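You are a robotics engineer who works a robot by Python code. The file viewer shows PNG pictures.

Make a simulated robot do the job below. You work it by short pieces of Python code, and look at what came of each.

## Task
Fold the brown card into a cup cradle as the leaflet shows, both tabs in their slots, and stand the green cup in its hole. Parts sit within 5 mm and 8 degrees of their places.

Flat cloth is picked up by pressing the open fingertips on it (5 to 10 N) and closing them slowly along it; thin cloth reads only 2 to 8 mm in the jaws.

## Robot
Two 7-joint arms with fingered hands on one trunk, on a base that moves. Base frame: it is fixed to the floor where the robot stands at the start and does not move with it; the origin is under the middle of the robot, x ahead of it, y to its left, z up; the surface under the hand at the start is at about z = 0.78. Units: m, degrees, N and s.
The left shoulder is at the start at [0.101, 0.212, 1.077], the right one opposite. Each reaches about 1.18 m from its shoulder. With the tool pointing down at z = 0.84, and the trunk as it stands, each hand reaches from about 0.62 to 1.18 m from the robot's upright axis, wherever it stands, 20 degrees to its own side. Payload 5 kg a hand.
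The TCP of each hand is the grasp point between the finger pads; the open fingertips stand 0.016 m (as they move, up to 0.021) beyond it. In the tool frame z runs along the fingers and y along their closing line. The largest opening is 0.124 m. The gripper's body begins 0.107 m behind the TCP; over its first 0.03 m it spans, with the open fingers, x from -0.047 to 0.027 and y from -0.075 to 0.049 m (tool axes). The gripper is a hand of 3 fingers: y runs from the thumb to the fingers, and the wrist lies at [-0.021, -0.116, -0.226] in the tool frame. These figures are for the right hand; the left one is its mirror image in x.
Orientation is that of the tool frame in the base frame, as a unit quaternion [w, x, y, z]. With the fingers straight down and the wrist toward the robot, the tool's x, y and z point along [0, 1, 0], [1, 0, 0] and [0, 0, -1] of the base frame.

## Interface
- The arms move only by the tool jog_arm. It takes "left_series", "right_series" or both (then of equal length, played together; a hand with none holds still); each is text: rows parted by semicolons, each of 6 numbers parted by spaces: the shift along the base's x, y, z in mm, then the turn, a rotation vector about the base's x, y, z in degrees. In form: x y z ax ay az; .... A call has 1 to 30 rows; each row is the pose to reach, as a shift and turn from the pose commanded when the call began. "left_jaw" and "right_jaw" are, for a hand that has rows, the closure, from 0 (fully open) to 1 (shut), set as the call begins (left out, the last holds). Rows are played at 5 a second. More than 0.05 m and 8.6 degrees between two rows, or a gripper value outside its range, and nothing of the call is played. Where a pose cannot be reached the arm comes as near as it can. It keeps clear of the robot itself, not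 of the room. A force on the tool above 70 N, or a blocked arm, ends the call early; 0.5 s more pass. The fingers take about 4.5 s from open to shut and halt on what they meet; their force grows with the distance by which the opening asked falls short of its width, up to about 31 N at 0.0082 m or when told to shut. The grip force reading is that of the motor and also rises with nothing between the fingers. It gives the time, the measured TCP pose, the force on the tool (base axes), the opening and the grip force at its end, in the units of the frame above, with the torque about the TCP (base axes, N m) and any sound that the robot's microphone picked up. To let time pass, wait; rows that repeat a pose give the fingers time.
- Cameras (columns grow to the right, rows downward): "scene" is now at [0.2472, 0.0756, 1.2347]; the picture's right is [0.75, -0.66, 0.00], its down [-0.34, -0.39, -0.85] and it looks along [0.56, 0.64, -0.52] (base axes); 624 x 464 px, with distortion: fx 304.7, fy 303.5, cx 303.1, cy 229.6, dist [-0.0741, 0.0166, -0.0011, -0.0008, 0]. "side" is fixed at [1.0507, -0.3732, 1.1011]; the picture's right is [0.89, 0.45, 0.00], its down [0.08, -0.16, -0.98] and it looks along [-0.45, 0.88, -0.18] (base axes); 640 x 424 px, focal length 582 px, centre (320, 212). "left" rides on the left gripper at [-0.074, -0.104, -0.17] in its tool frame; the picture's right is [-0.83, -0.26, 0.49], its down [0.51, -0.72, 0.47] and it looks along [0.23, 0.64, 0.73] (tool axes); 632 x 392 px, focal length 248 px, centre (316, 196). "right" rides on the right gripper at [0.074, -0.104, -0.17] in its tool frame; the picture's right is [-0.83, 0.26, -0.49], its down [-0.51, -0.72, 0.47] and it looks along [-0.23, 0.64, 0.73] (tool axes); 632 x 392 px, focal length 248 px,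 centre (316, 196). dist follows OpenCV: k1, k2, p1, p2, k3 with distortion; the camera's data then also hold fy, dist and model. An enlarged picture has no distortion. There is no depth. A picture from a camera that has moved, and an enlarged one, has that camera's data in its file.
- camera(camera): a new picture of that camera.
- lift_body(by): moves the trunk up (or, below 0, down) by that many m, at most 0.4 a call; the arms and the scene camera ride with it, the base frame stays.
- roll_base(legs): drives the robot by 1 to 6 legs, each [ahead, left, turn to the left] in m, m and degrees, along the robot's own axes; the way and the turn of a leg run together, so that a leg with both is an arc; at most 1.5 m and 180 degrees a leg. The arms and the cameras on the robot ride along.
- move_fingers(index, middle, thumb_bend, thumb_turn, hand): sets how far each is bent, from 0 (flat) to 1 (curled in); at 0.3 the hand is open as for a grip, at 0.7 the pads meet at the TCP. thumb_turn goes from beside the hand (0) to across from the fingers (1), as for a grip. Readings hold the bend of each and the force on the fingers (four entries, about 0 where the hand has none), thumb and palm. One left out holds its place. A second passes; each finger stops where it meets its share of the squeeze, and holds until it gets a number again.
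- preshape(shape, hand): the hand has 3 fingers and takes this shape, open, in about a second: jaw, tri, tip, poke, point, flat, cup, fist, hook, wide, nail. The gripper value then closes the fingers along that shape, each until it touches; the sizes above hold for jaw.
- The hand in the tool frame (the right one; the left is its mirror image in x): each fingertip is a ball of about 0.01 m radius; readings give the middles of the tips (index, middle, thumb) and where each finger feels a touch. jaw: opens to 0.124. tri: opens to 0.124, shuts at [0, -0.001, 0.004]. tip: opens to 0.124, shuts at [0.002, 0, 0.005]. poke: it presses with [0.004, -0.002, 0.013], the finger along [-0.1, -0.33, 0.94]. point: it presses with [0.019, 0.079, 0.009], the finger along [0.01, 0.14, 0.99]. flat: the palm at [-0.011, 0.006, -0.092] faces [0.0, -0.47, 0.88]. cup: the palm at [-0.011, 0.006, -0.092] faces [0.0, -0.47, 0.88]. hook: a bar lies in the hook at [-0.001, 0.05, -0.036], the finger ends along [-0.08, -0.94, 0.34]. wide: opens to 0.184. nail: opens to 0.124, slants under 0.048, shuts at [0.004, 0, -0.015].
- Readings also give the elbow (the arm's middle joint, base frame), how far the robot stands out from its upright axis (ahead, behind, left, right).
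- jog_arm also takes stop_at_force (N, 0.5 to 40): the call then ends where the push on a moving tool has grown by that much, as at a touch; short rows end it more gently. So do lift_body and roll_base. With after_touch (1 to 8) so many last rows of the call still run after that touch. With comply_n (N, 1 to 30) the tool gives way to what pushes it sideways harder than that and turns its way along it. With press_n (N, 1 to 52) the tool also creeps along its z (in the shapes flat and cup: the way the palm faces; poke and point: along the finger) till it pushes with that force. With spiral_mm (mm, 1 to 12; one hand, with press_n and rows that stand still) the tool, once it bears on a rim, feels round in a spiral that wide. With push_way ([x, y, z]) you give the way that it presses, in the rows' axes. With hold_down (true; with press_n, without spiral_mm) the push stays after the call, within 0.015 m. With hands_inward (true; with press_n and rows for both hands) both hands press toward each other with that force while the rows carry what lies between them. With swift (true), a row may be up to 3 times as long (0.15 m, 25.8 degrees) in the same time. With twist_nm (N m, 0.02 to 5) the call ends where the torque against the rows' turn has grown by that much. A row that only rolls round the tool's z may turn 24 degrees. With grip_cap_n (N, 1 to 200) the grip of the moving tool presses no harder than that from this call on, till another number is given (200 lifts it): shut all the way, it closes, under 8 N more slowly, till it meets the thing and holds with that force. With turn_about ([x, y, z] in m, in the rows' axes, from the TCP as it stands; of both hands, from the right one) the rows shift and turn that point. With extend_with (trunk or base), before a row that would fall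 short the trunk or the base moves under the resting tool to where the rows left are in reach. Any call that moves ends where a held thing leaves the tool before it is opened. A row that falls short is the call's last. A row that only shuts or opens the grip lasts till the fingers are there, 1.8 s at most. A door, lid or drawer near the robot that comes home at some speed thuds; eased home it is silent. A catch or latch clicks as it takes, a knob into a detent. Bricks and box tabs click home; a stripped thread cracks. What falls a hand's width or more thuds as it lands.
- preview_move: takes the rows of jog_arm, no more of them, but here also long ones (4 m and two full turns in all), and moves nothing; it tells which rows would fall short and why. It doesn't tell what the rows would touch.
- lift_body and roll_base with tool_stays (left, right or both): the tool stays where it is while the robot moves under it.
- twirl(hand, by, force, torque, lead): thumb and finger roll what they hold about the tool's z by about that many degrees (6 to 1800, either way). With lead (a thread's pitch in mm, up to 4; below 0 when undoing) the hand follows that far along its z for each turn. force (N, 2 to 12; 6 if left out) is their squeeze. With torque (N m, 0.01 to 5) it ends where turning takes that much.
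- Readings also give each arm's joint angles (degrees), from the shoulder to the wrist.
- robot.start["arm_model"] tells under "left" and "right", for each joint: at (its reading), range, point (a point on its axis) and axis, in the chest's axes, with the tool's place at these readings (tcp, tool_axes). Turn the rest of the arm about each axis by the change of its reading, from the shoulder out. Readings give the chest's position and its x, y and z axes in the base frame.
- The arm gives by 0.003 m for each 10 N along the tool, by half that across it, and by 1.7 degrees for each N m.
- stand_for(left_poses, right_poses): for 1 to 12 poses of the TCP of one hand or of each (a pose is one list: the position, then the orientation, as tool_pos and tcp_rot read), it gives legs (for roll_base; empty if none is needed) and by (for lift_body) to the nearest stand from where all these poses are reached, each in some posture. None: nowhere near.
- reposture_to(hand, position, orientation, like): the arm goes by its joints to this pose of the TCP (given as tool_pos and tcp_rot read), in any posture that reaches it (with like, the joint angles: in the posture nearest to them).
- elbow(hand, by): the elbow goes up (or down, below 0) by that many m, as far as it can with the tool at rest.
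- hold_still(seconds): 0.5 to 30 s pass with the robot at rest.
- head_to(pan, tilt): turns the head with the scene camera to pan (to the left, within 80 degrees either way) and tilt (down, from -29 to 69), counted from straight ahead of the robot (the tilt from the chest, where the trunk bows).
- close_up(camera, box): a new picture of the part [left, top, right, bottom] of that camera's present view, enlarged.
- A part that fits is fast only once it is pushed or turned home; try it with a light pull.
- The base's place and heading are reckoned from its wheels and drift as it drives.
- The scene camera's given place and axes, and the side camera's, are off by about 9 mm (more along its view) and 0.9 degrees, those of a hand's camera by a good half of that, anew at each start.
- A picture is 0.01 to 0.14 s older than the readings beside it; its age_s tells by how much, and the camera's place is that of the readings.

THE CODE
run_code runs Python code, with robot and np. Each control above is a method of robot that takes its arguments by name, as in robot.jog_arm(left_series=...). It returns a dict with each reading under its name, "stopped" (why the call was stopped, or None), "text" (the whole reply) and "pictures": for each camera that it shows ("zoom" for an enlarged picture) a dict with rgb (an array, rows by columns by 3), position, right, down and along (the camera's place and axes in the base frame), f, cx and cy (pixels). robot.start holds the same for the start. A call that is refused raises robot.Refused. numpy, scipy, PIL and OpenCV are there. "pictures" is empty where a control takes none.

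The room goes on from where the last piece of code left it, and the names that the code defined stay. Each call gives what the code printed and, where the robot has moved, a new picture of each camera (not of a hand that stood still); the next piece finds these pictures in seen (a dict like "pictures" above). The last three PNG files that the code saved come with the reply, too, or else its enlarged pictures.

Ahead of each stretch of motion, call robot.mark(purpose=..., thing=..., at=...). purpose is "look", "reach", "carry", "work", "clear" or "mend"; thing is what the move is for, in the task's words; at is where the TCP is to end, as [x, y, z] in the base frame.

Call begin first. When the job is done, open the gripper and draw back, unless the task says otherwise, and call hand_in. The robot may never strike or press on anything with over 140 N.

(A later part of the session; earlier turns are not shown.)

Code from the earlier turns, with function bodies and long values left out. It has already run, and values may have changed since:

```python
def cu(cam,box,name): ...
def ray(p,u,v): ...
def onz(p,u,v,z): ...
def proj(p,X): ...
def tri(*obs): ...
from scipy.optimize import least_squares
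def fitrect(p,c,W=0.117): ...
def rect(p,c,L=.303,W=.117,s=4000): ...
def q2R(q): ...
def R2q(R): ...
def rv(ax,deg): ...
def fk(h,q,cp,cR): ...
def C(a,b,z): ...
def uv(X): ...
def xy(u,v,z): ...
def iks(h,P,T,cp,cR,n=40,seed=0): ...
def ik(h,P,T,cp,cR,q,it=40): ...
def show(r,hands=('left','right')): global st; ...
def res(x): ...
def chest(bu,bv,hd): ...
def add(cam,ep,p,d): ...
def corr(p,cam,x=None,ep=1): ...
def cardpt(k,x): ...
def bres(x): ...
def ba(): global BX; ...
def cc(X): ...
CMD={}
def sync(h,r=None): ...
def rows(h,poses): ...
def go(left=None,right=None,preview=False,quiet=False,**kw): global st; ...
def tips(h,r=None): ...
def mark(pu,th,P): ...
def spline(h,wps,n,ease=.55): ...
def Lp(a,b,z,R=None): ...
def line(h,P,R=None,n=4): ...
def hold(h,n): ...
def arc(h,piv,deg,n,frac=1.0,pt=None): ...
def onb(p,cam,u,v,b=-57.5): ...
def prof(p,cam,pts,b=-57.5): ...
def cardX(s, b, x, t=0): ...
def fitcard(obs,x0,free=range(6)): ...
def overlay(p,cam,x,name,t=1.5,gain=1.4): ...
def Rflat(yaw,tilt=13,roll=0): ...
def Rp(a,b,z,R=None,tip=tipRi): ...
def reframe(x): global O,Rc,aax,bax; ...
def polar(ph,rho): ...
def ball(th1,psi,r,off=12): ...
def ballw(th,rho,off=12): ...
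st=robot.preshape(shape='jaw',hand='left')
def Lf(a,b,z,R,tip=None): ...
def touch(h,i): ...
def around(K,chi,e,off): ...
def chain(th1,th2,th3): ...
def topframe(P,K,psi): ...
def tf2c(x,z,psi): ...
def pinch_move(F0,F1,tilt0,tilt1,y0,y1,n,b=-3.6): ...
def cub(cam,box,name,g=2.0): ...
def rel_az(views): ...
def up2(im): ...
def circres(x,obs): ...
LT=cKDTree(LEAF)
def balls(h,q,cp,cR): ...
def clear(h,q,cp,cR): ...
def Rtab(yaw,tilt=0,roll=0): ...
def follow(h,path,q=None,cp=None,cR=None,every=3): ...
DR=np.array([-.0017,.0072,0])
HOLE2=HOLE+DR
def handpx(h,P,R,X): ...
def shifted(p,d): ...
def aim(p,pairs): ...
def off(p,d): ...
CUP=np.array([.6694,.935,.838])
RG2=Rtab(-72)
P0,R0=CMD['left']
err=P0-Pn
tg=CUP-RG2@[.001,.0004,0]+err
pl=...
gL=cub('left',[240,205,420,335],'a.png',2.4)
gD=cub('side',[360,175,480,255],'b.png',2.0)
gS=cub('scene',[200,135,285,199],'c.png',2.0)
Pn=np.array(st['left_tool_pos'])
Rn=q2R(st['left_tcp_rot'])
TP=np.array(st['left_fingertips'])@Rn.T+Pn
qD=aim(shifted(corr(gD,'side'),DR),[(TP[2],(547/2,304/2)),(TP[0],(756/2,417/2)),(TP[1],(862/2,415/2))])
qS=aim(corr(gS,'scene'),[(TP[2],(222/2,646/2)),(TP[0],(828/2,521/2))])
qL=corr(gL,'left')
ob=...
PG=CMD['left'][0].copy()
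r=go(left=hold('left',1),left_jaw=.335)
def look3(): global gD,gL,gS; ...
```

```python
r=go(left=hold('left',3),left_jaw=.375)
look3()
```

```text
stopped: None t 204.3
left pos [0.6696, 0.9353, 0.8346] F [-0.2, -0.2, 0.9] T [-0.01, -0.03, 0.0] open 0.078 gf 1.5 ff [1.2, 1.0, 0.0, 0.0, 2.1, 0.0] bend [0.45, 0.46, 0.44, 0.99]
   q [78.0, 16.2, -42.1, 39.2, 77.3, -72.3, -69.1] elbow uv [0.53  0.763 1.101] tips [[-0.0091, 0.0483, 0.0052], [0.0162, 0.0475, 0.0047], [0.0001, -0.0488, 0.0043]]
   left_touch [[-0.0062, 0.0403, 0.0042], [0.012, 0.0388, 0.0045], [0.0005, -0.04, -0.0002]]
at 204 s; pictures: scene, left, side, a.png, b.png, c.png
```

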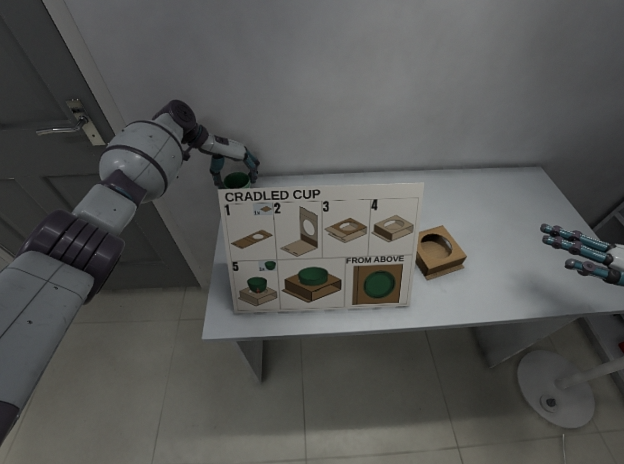

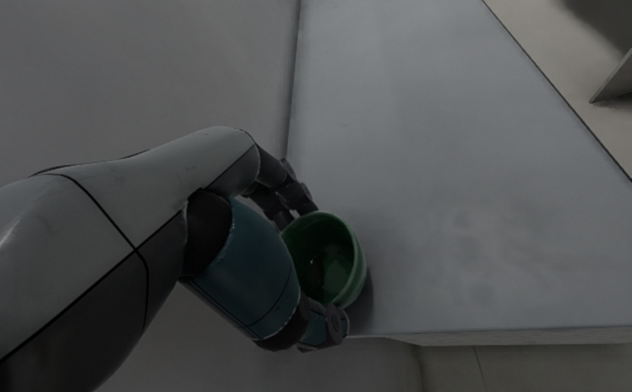

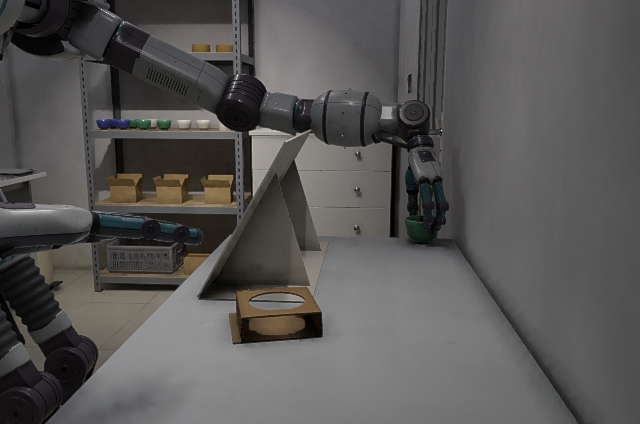

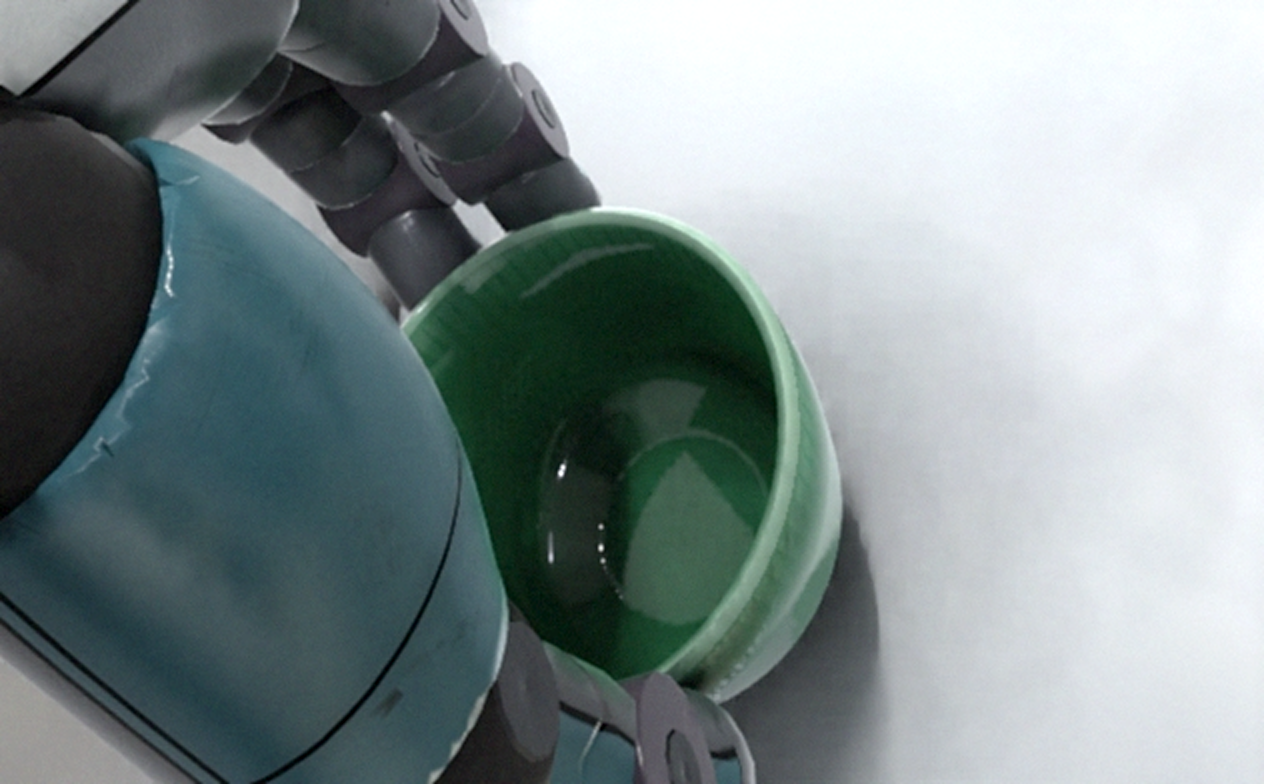

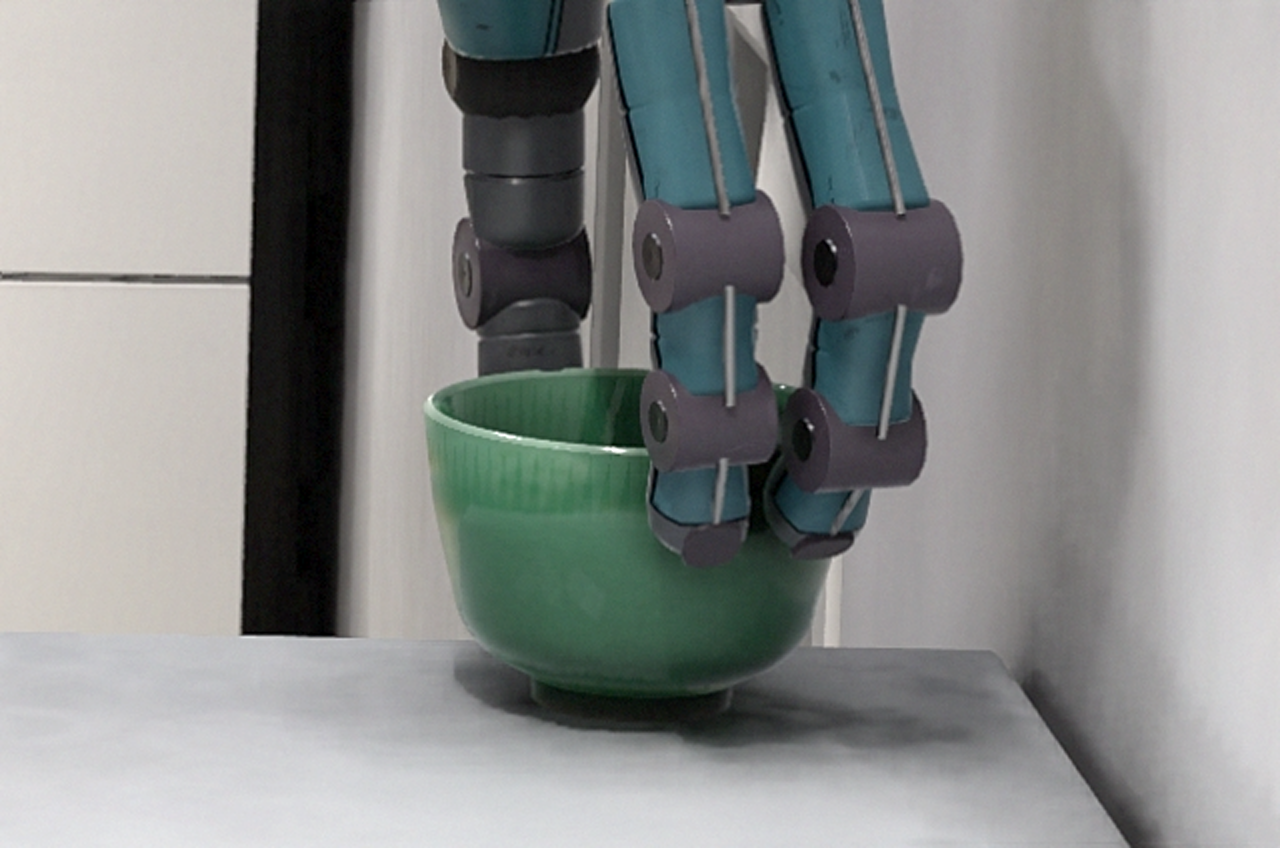

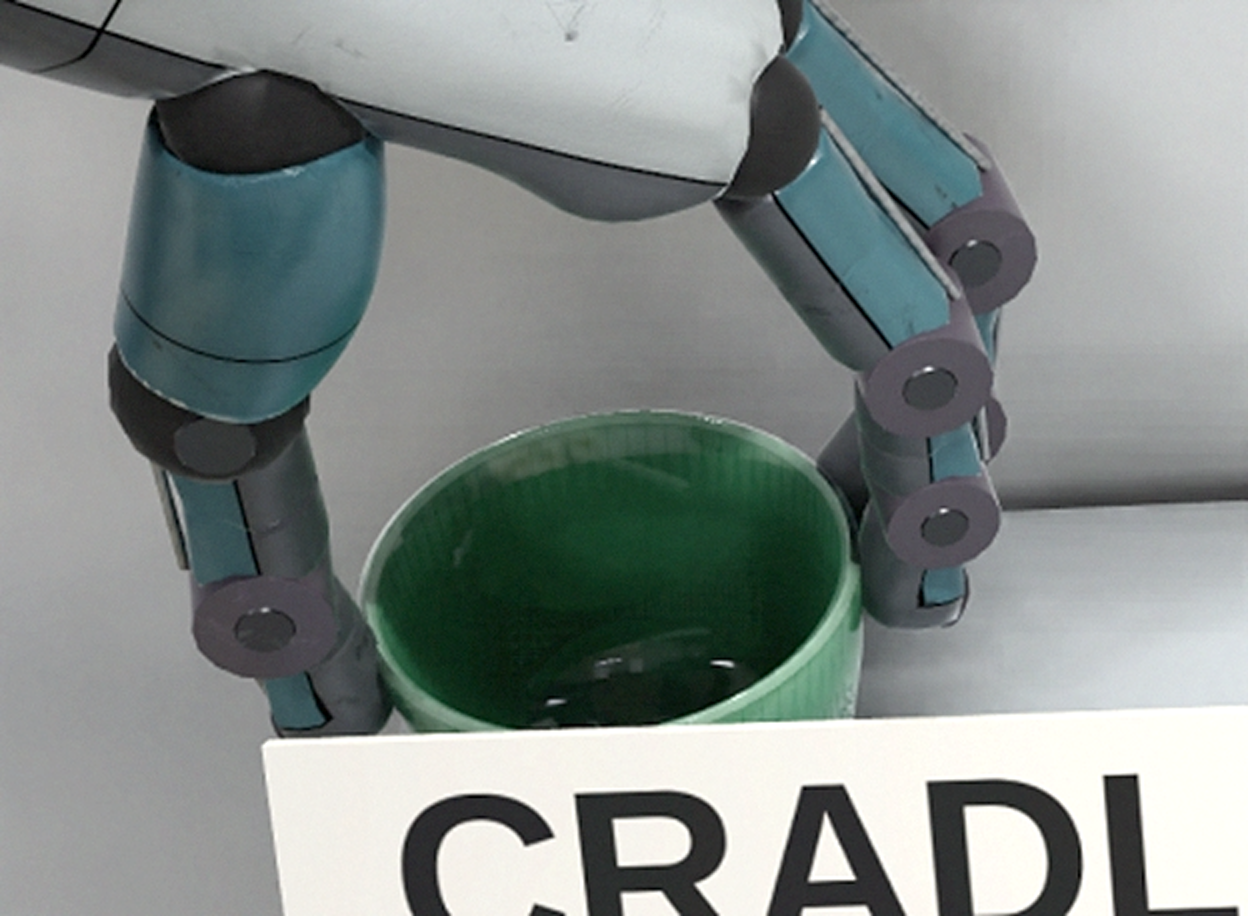

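```python
gL0=gL
r=go(left=hold('left',3),left_jaw=.40)
look3()
```

```text
stopped: None t 206.4
left pos [0.6679, 0.9356, 0.8343] F [-0.7, 0.7, -0.1] T [-0.01, 0.0, 0.0] open 0.075 gf 2.1 ff [1.6, 1.6, 0.1, 0.1, 3.0, 0.1] bend [0.46, 0.46, 0.46, 0.99]
   q [77.8, 16.3, -42.1, 39.7, 77.3, -72.4, -68.8] elbow uv [0.53  0.764 1.102] tips [[-0.0078, 0.0474, 0.0051], [0.0158, 0.046, 0.0052], [-0.001, -0.0495, 0.0037]]
   left_touch [[-0.0057, 0.0401, 0.0031], [0.012, 0.0386, 0.0041], [0.0005, -0.0404, 0.0004]]
at 206 s; pictures: scene, side, a.png, b.png, c.png
```

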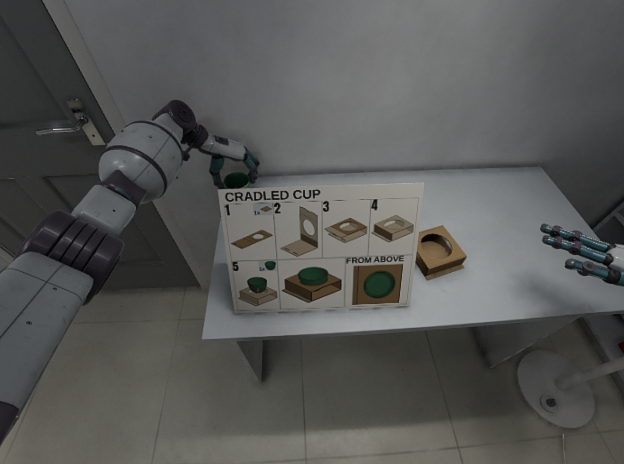

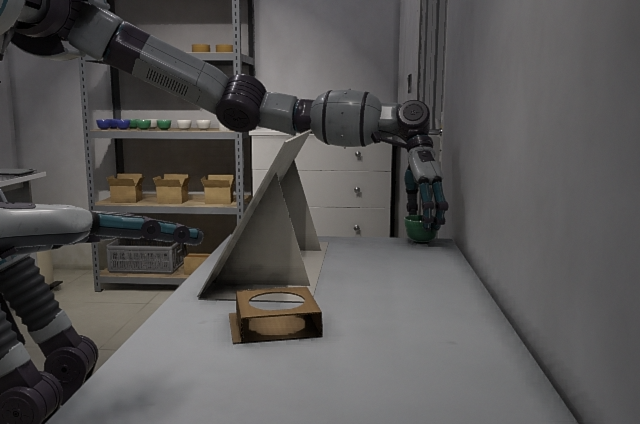

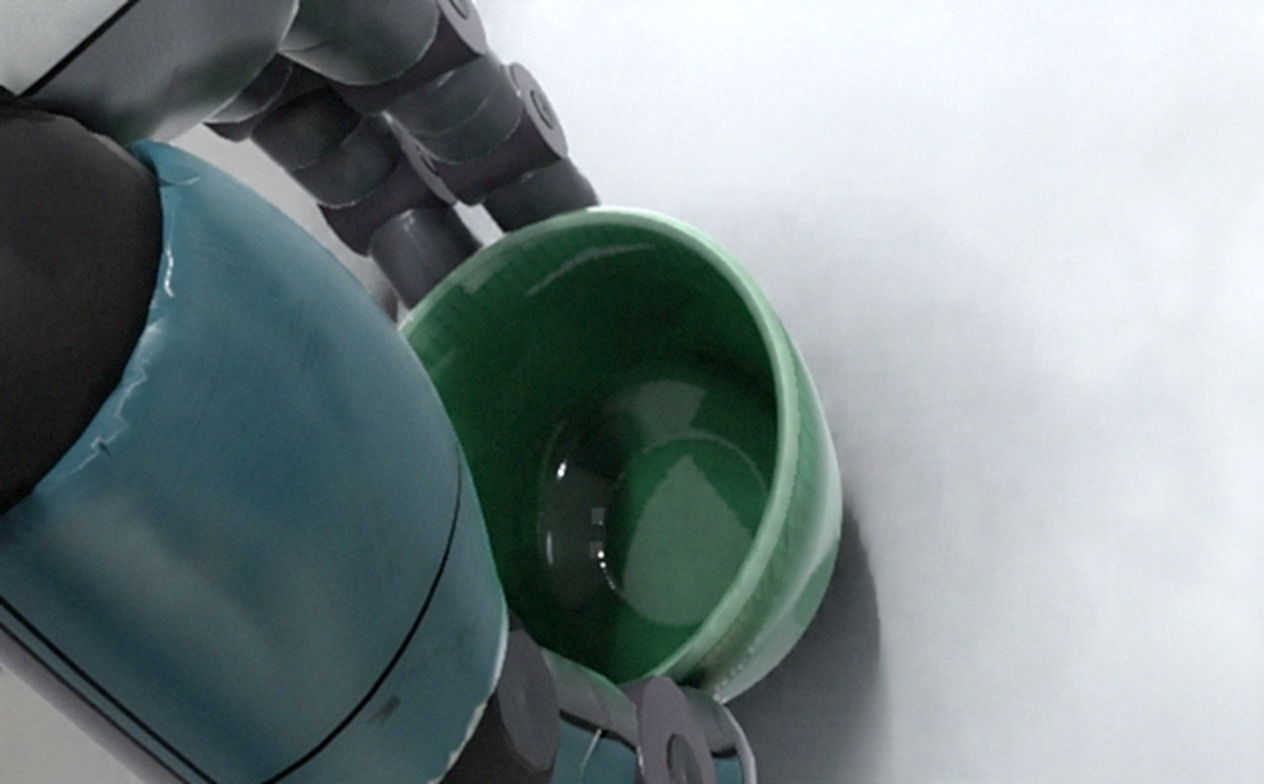

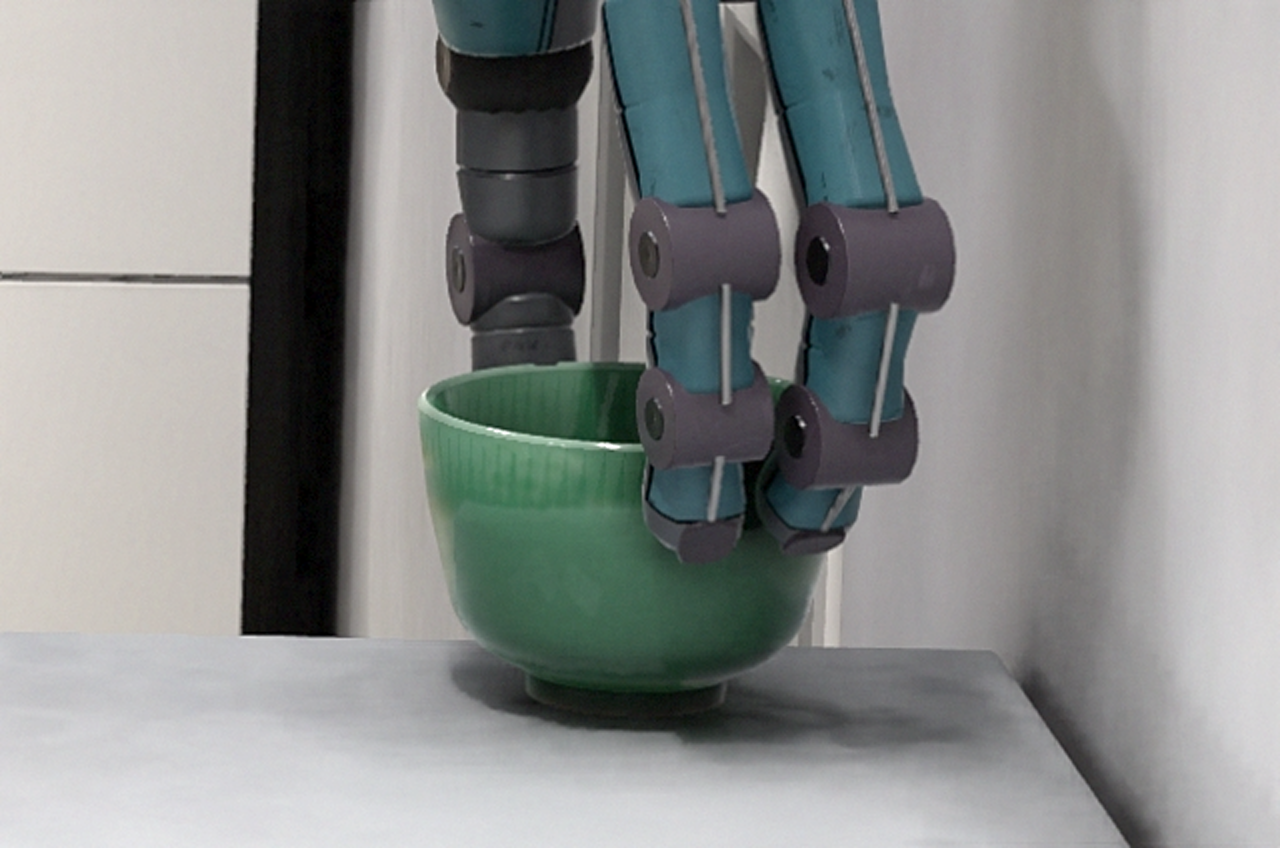

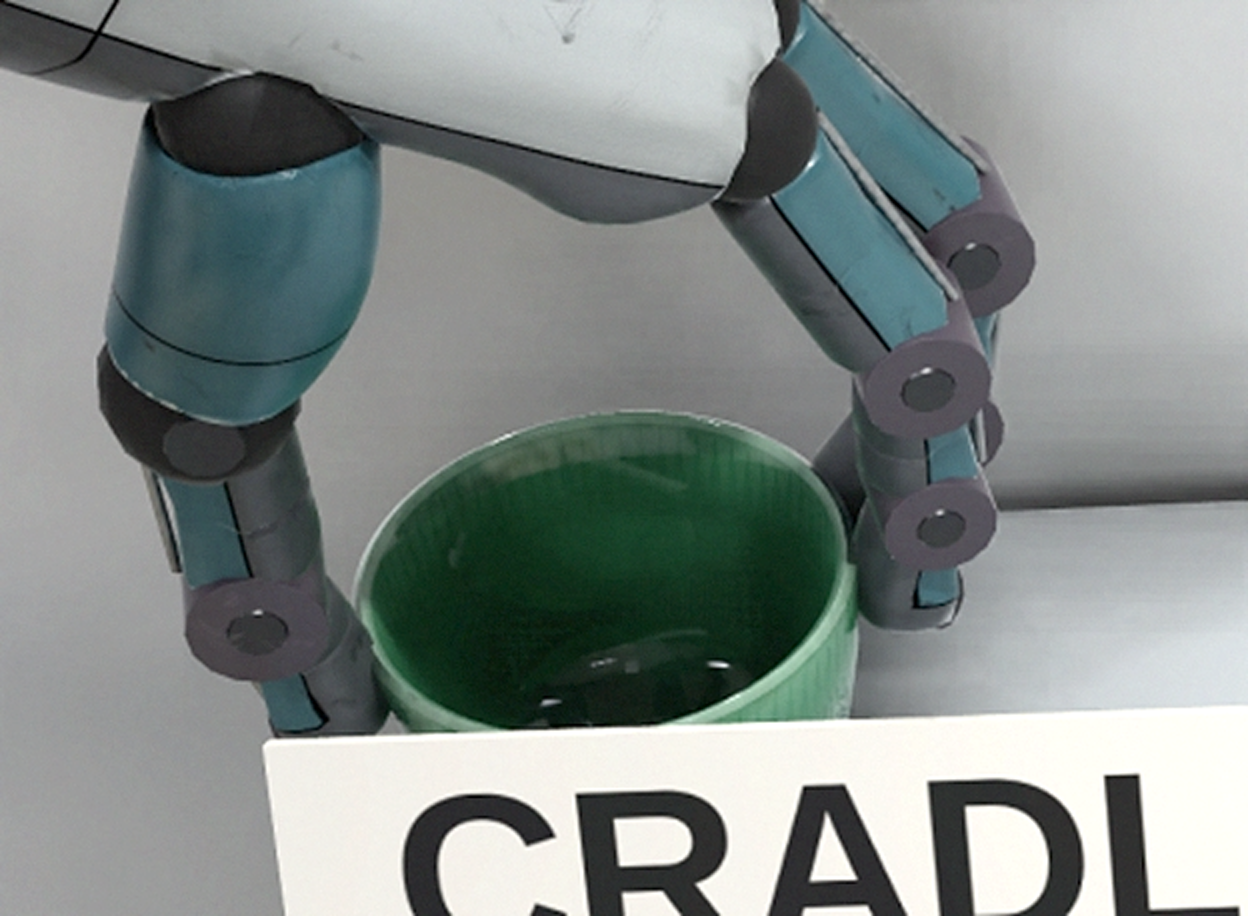

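```python
gL1=gL
P0=CMD['left'][0]
mark('carry','green cup',HOLE2+[0,0,.018])
pl=spline('left',[(P0+xy(-.004,-.003,.008),RG2),(P0+xy(-.035,-.03,.014),RG2)],6,.8);pl+=[pl[-1]]*4
r=go(left=pl);print(r['left_mean force'])
gL=cub('left',[225,170,425,325],'a.png',2.4)
gD=cub('side',[355,182,460,252],'b.png',2.0)
```

```text
stopped: None t 208.5
left pos [0.6481, 0.8938, 0.8485] F [0.0, 0.4, -1.5] T [-0.01, 0.03, 0.01] open 0.0751 gf 2.0 ff [1.1, 1.5, 0.1, 0.0, 2.3, 0.0] bend [0.45, 0.46, 0.46, 0.99]
   q [73.8, 20.5, -44.6, 54.7, 77.0, -72.0, -58.7] elbow uv [0.502 0.798 1.077] tips [[-0.009, 0.0478, 0.0053], [0.0158, 0.046, 0.0052], [-0.0012, -0.0481, 0.0025]]
   left_touch [[-0.0061, 0.0401, 0.0032], [0.0125, 0.0384, 0.0028], [-0.0009, -0.0411, 0.0001]]
[-0.33, -0.28, -1.47]
at 209 s; pictures: scene, left, side, a.png, b.png
```

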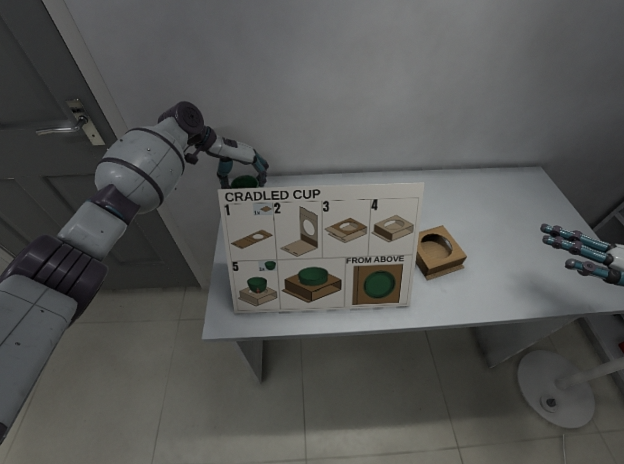

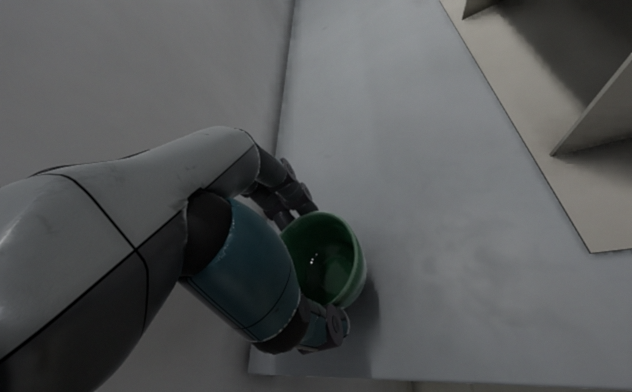

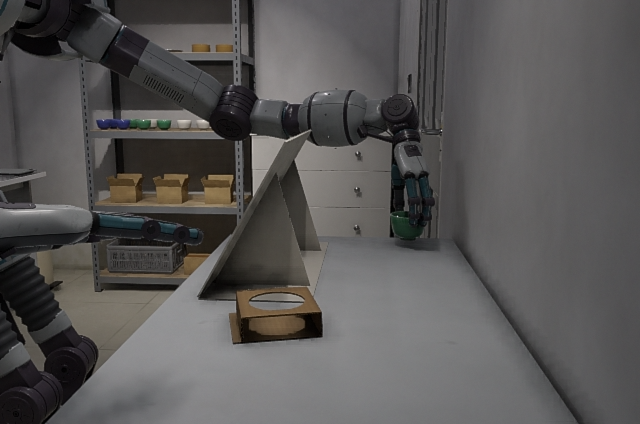

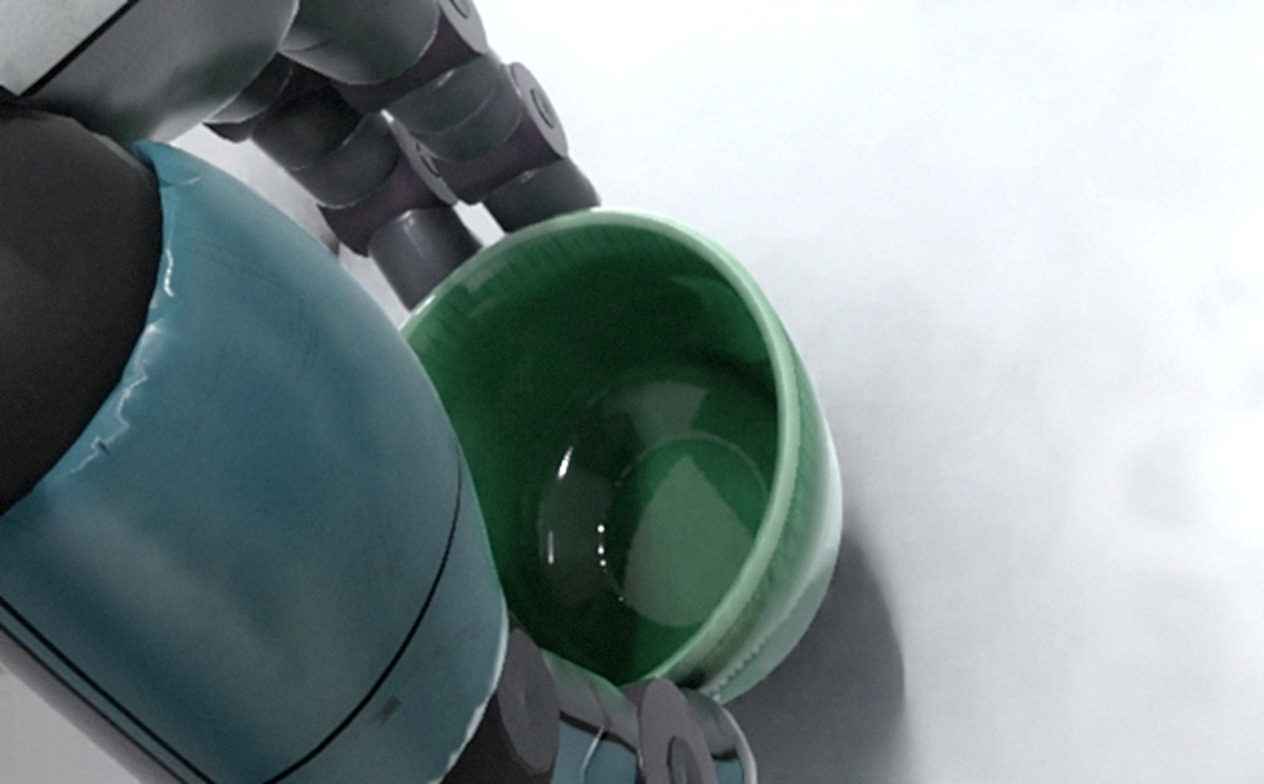

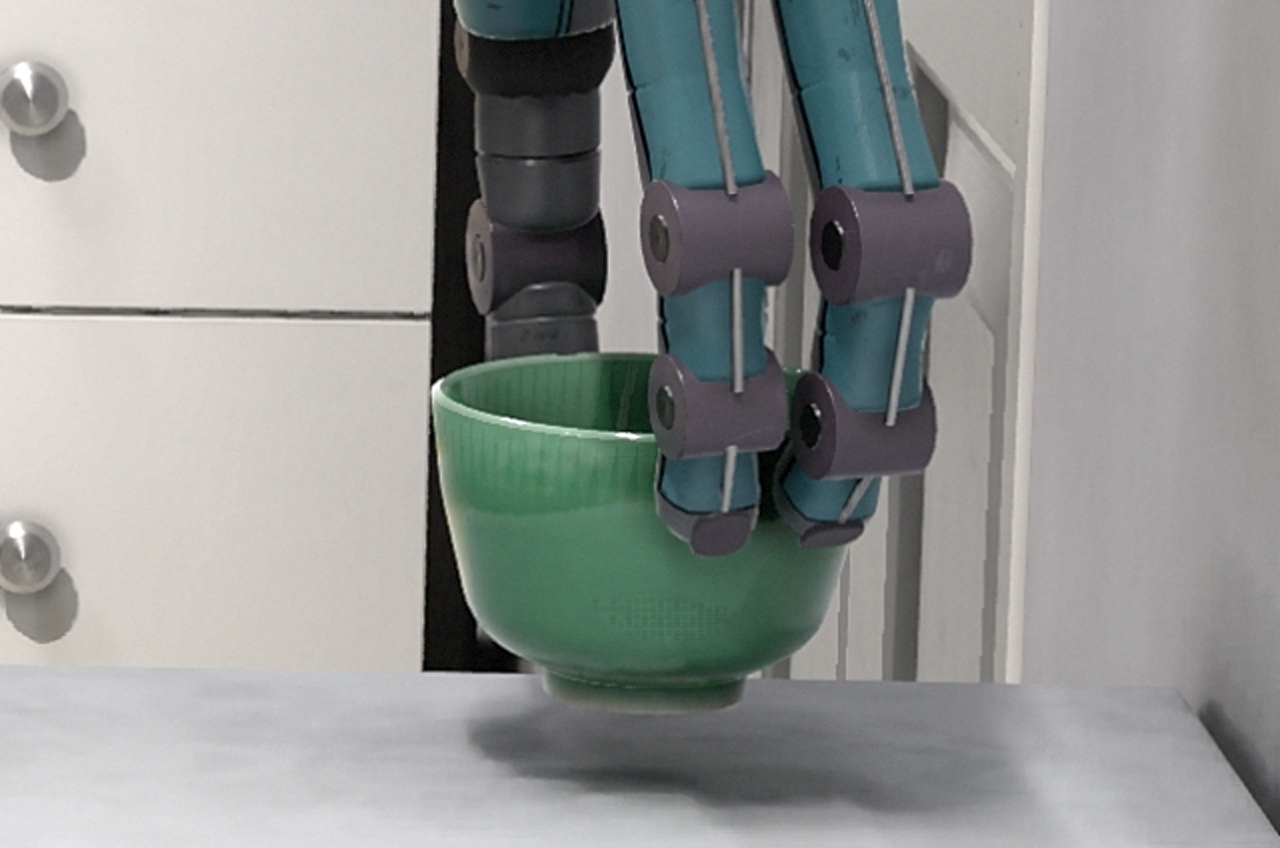

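```python
gL2=gL
r=go(left=hold('left',5),left_jaw=.425);print(r['left_mean force'])
gL=cub('left',[225,170,425,325],'a.png',2.4)
gD=cub('side',[355,182,460,252],'b.png',2.0)
P0=CMD['left'][0]
RP=Rtab(0)
pl=spline('left',[(P0+xy(-.012,-.005,.10),Rtab(-70)),(xy(.90,.46,1.08),Rtab(-58)),(xy(.85,.25,1.12),Rtab(-35)),(xy(.76,.07,1.10),Rtab(-10)),(HOLE2+xy(.003,-.005,.19),RP),(HOLE2+[0,0,.075],RP)],30,.7)
follow('left',pl,every=2)
cupcl=[LT.query(P+[0,0,-.02])[0]-.048 for P,R in pl];print(np.round(cupcl,3))
print(robot.preview_move(left_series=rows('left',pl))['text'])
```

```text
stopped: None t 210.3
left pos [0.6481, 0.8938, 0.8485] F [-0.5, 1.4, -1.1] T [0.03, 0.0, -0.02] open 0.0732 gf 9.8 ff [5.2, 4.0, 0.1, 0.1, 9.4, 0.0] bend [0.46, 0.47, 0.46, 0.99]
   q [73.8, 20.5, -44.6, 54.7, 77.0, -72.0, -58.7] elbow uv [0.502 0.798 1.077] tips [[-0.0092, 0.0475, 0.0053], [0.0158, 0.046, 0.0052], [-0.0011, -0.0481, 0.0042]]
   left_touch [[-0.0052, 0.0407, 0.0041], [0.0131, 0.0389, 0.0027], [-0.0004, -0.0396, 0.0004]]
[-0.07, -0.08, -1.19]
0 [0.946 0.569 0.861] [ 74.  21. -45.  56.  77. -72. -57.] leaf 0.097 wall 0.057 el [0.5  0.8  1.08] wr [0.93 0.69 1.09] e0.000
2 [0.941 0.569 0.896] [ 75.  22. -44.  60.  77. -74. -53.] leaf 0.107 wall 0.061 el [0.5  0.81 1.09] wr [0.92 0.69 1.12] e0.000
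4 [0.936 0.564 0.944] [ 76.  24. -44.  65.  76. -77. -48.] leaf 0.122 wall 0.065 el [0.5  0.82 1.1 ] wr [0.92 0.68 1.17] e0.000
6 [0.928 0.543 1.001] [ 78.  24. -44.  71.  75. -78. -39.] leaf 0.135 wall 0.070 el [0.51 0.83 1.12] wr [0.9  0.66 1.23] e0.000
8 [0.913 0.499 1.054] [ 80.  24. -45.  78.  71. -80. -26.] leaf 0.139 wall 0.080 el [0.52 0.82 1.13] wr [0.88 0.61 1.28] e0.000
10 [0.893 0.435 1.089] [ 82.  21. -47.  84.  65. -80. -10.] leaf 0.120 wall 0.092 el [0.53 0.8  1.13] wr [0.84 0.54 1.32] e0.000
12 [0.878 0.357 1.109] [ 84.  15. -50.  86.  56. -81.   5.] leaf 0.109 wall 0.099 el [0.55 0.75 1.14] wr [0.81 0.46 1.33] e0.000
14 [0.86  0.276 1.119] [ 85.   8. -53.  86.  47. -84.  20.] leaf 0.094 wall 0.110 el [0.56 0.7  1.15] wr [0.78 0.36 1.35] e0.000
16 [0.828 0.2   1.119] [ 86.   1. -57.  86.  39. -88.  35.] leaf 0.068 wall 0.136 el [0.57 0.64 1.15] wr [0.74 0.27 1.34] e0.000
18 [0.793 0.128 1.113] [ 86.  -7. -60.  84.  31. -93.  48.] leaf 0.045 wall 0.166 el [0.56 0.57 1.15] wr [0.69 0.19 1.34] e0.000
20 [0.759 0.069 1.099] [ 86. -14. -64.  80.  25. -99.  60.] leaf 0.066 wall 0.197 el [0.55 0.51 1.16] wr [0.65 0.11 1.33] e0.000
22 [0.723 0.054 1.048] [  81.  -16.  -68.   81.   19. -103.   70.] leaf 0.083 wall 0.232 el [0.53 0.49 1.12] wr [0.61 0.08 1.27] e0.000
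24 [0.708 0.054 0.989] [  77.  -15.  -71.   81.   16. -101.   73.] leaf 0.063 wall 0.247 el [0.51 0.49 1.09] wr [0.59 0.07 1.22] e0.000
26 [0.706 0.056 0.94 ] [ 75. -14. -74.  80.  14. -97.  75.] leaf 0.052 wall 0.249 el [0.5  0.5  1.07] wr [0.59 0.08 1.17] e0.000
28 [0.706 0.057 0.905] [ 73. -14. -75.  78.  13. -95.  75.] leaf 0.048 wall 0.249 el [0.5  0.51 1.06] wr [0.59 0.08 1.13] e0.000
29 [0.707 0.058 0.893] [ 72. -14. -76.  78.  13. -94.  76.] leaf 0.046 wall 0.248 el [0.49 0.51 1.05] wr [0.59 0.08 1.12] e0.000
[0.25  0.241 0.23  0.216 0.201 0.186 0.172 0.16  0.149 0.141 0.133 0.128 0.124 0.119 0.111 0.098 0.083 0.067 0.052 0.05  0.056 0.052 0.053 0.056 0.059 0.064
 0.069 0.073 0.077 0.081]
every row is in reach
left fingertips at the last pose, as now bent (base frame): [[0.673, 0.34, 0.887], [0.662, 0.363, 0.887], [0.582, 0.311, 0.888]]
at 210 s; pictures: scene, side, a.png, b.png
```

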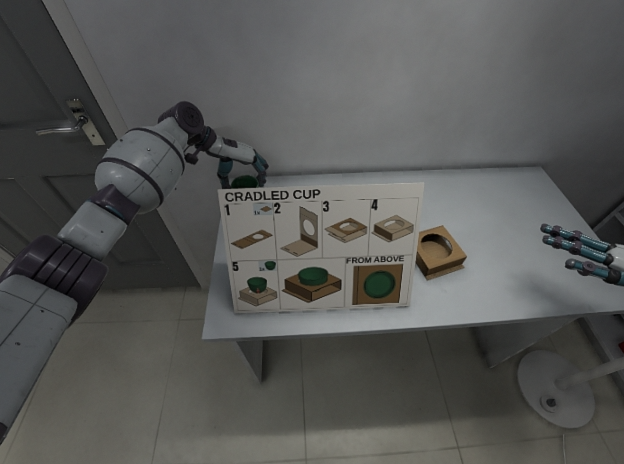

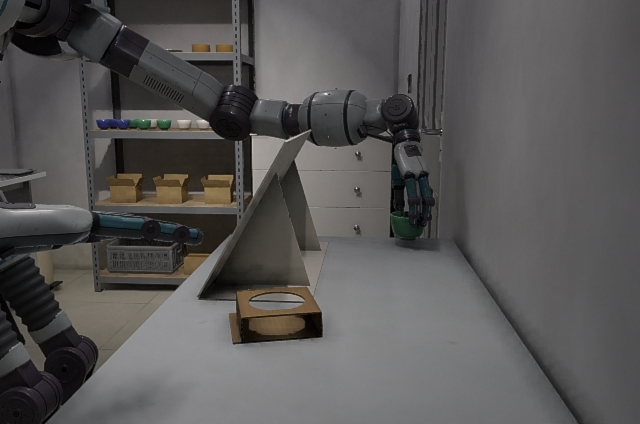

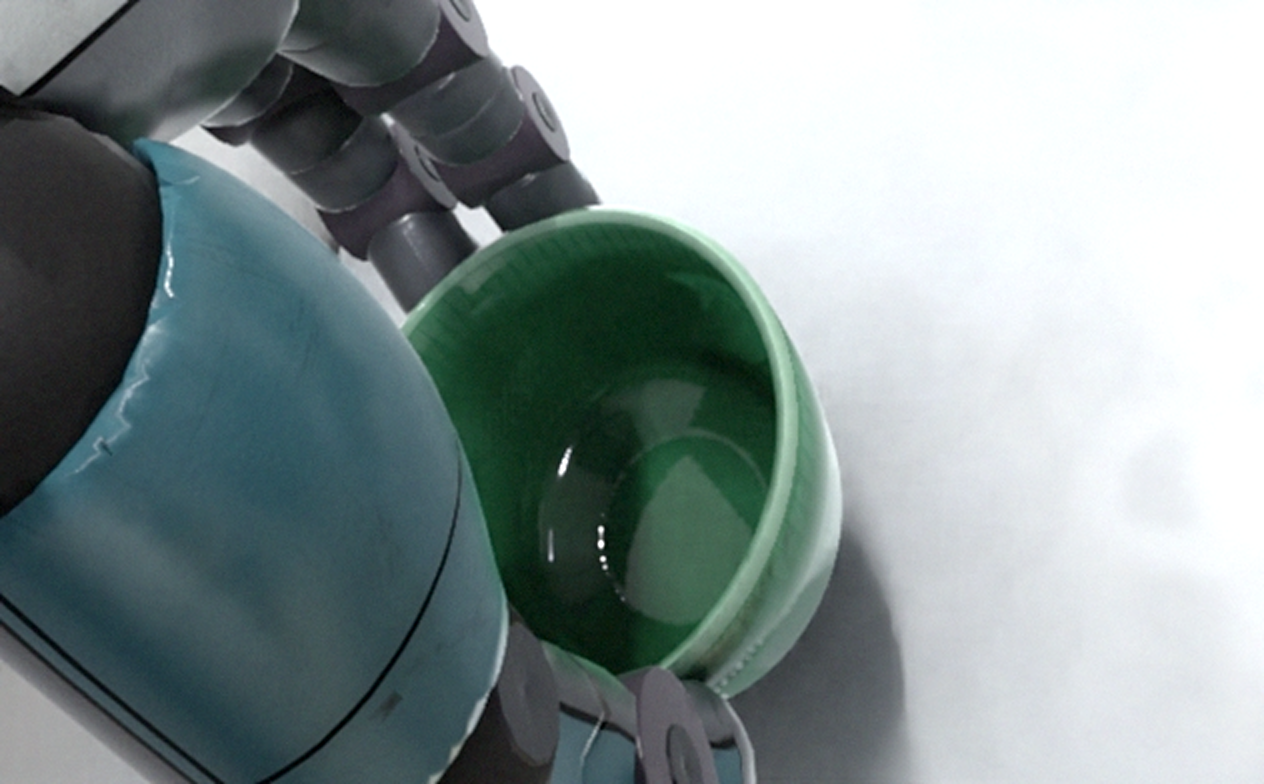

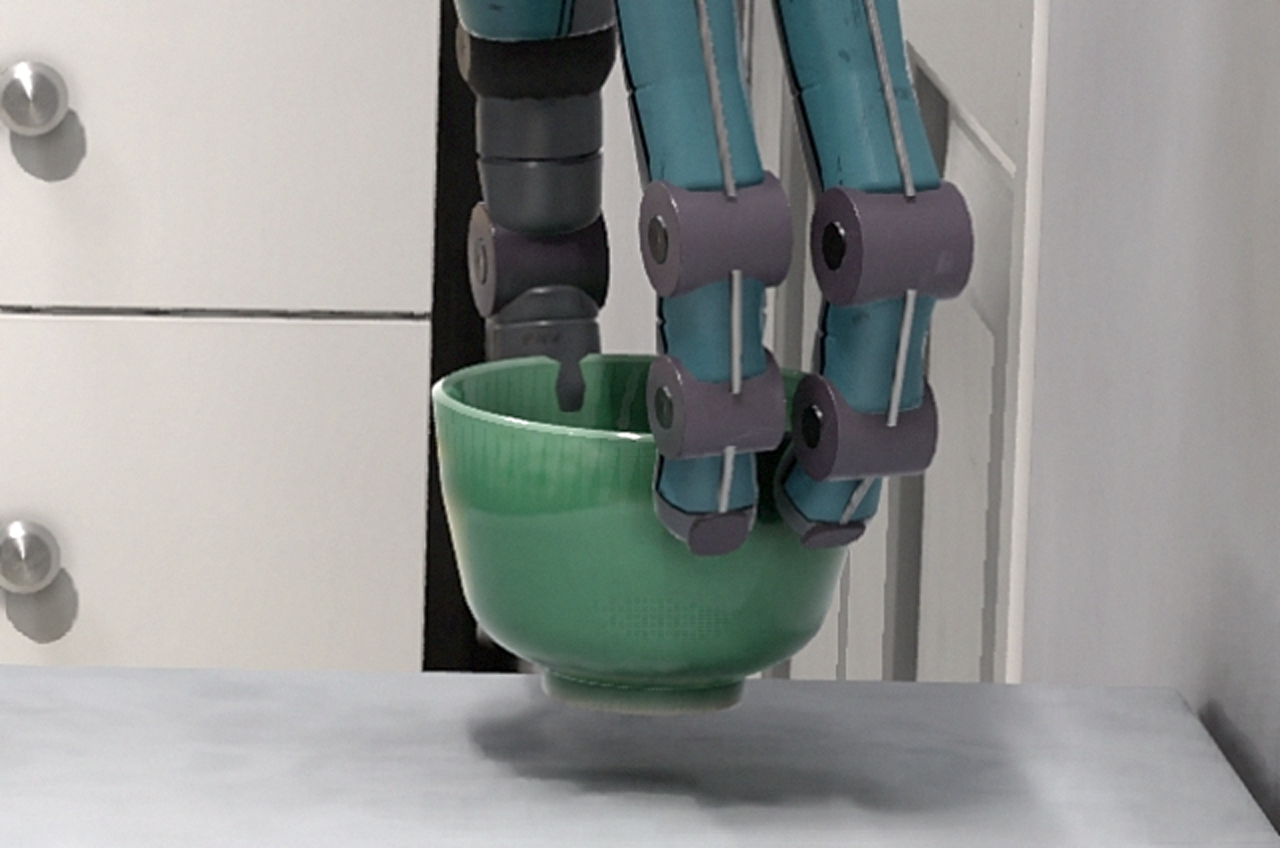

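```python
r=go(left=hold('left',5),grip_cap_n=4);print(r['left_mean force'])
gL=cub('left',[225,170,425,325],'a.png',2.4)
gD=cub('side',[355,182,460,252],'b.png',2.0)
```

```text
stopped: None t 211.4
left pos [0.6482, 0.8938, 0.8485] F [0.2, 0.1, -0.7] T [0.0, 0.01, 0.0] open 0.0743 gf 3.7 ff [2.9, 2.9, 0.0, 0.0, 5.3, 0.0] bend [0.46, 0.47, 0.46, 0.99]
   q [73.8, 20.5, -44.6, 54.7, 77.0, -72.0, -58.7] elbow uv [0.502 0.798 1.077] tips [[-0.0092, 0.0475, 0.0053], [0.0154, 0.0458, 0.0048], [-0.0001, -0.0491, 0.0036]]
   left_touch [[-0.0062, 0.0399, 0.0042], [0.012, 0.0383, 0.003], [0.0004, -0.0408, 0.0001]]
[0.09, 0.01, -1.27]
at 211 s; pictures: scene, side, a.png, b.png
```

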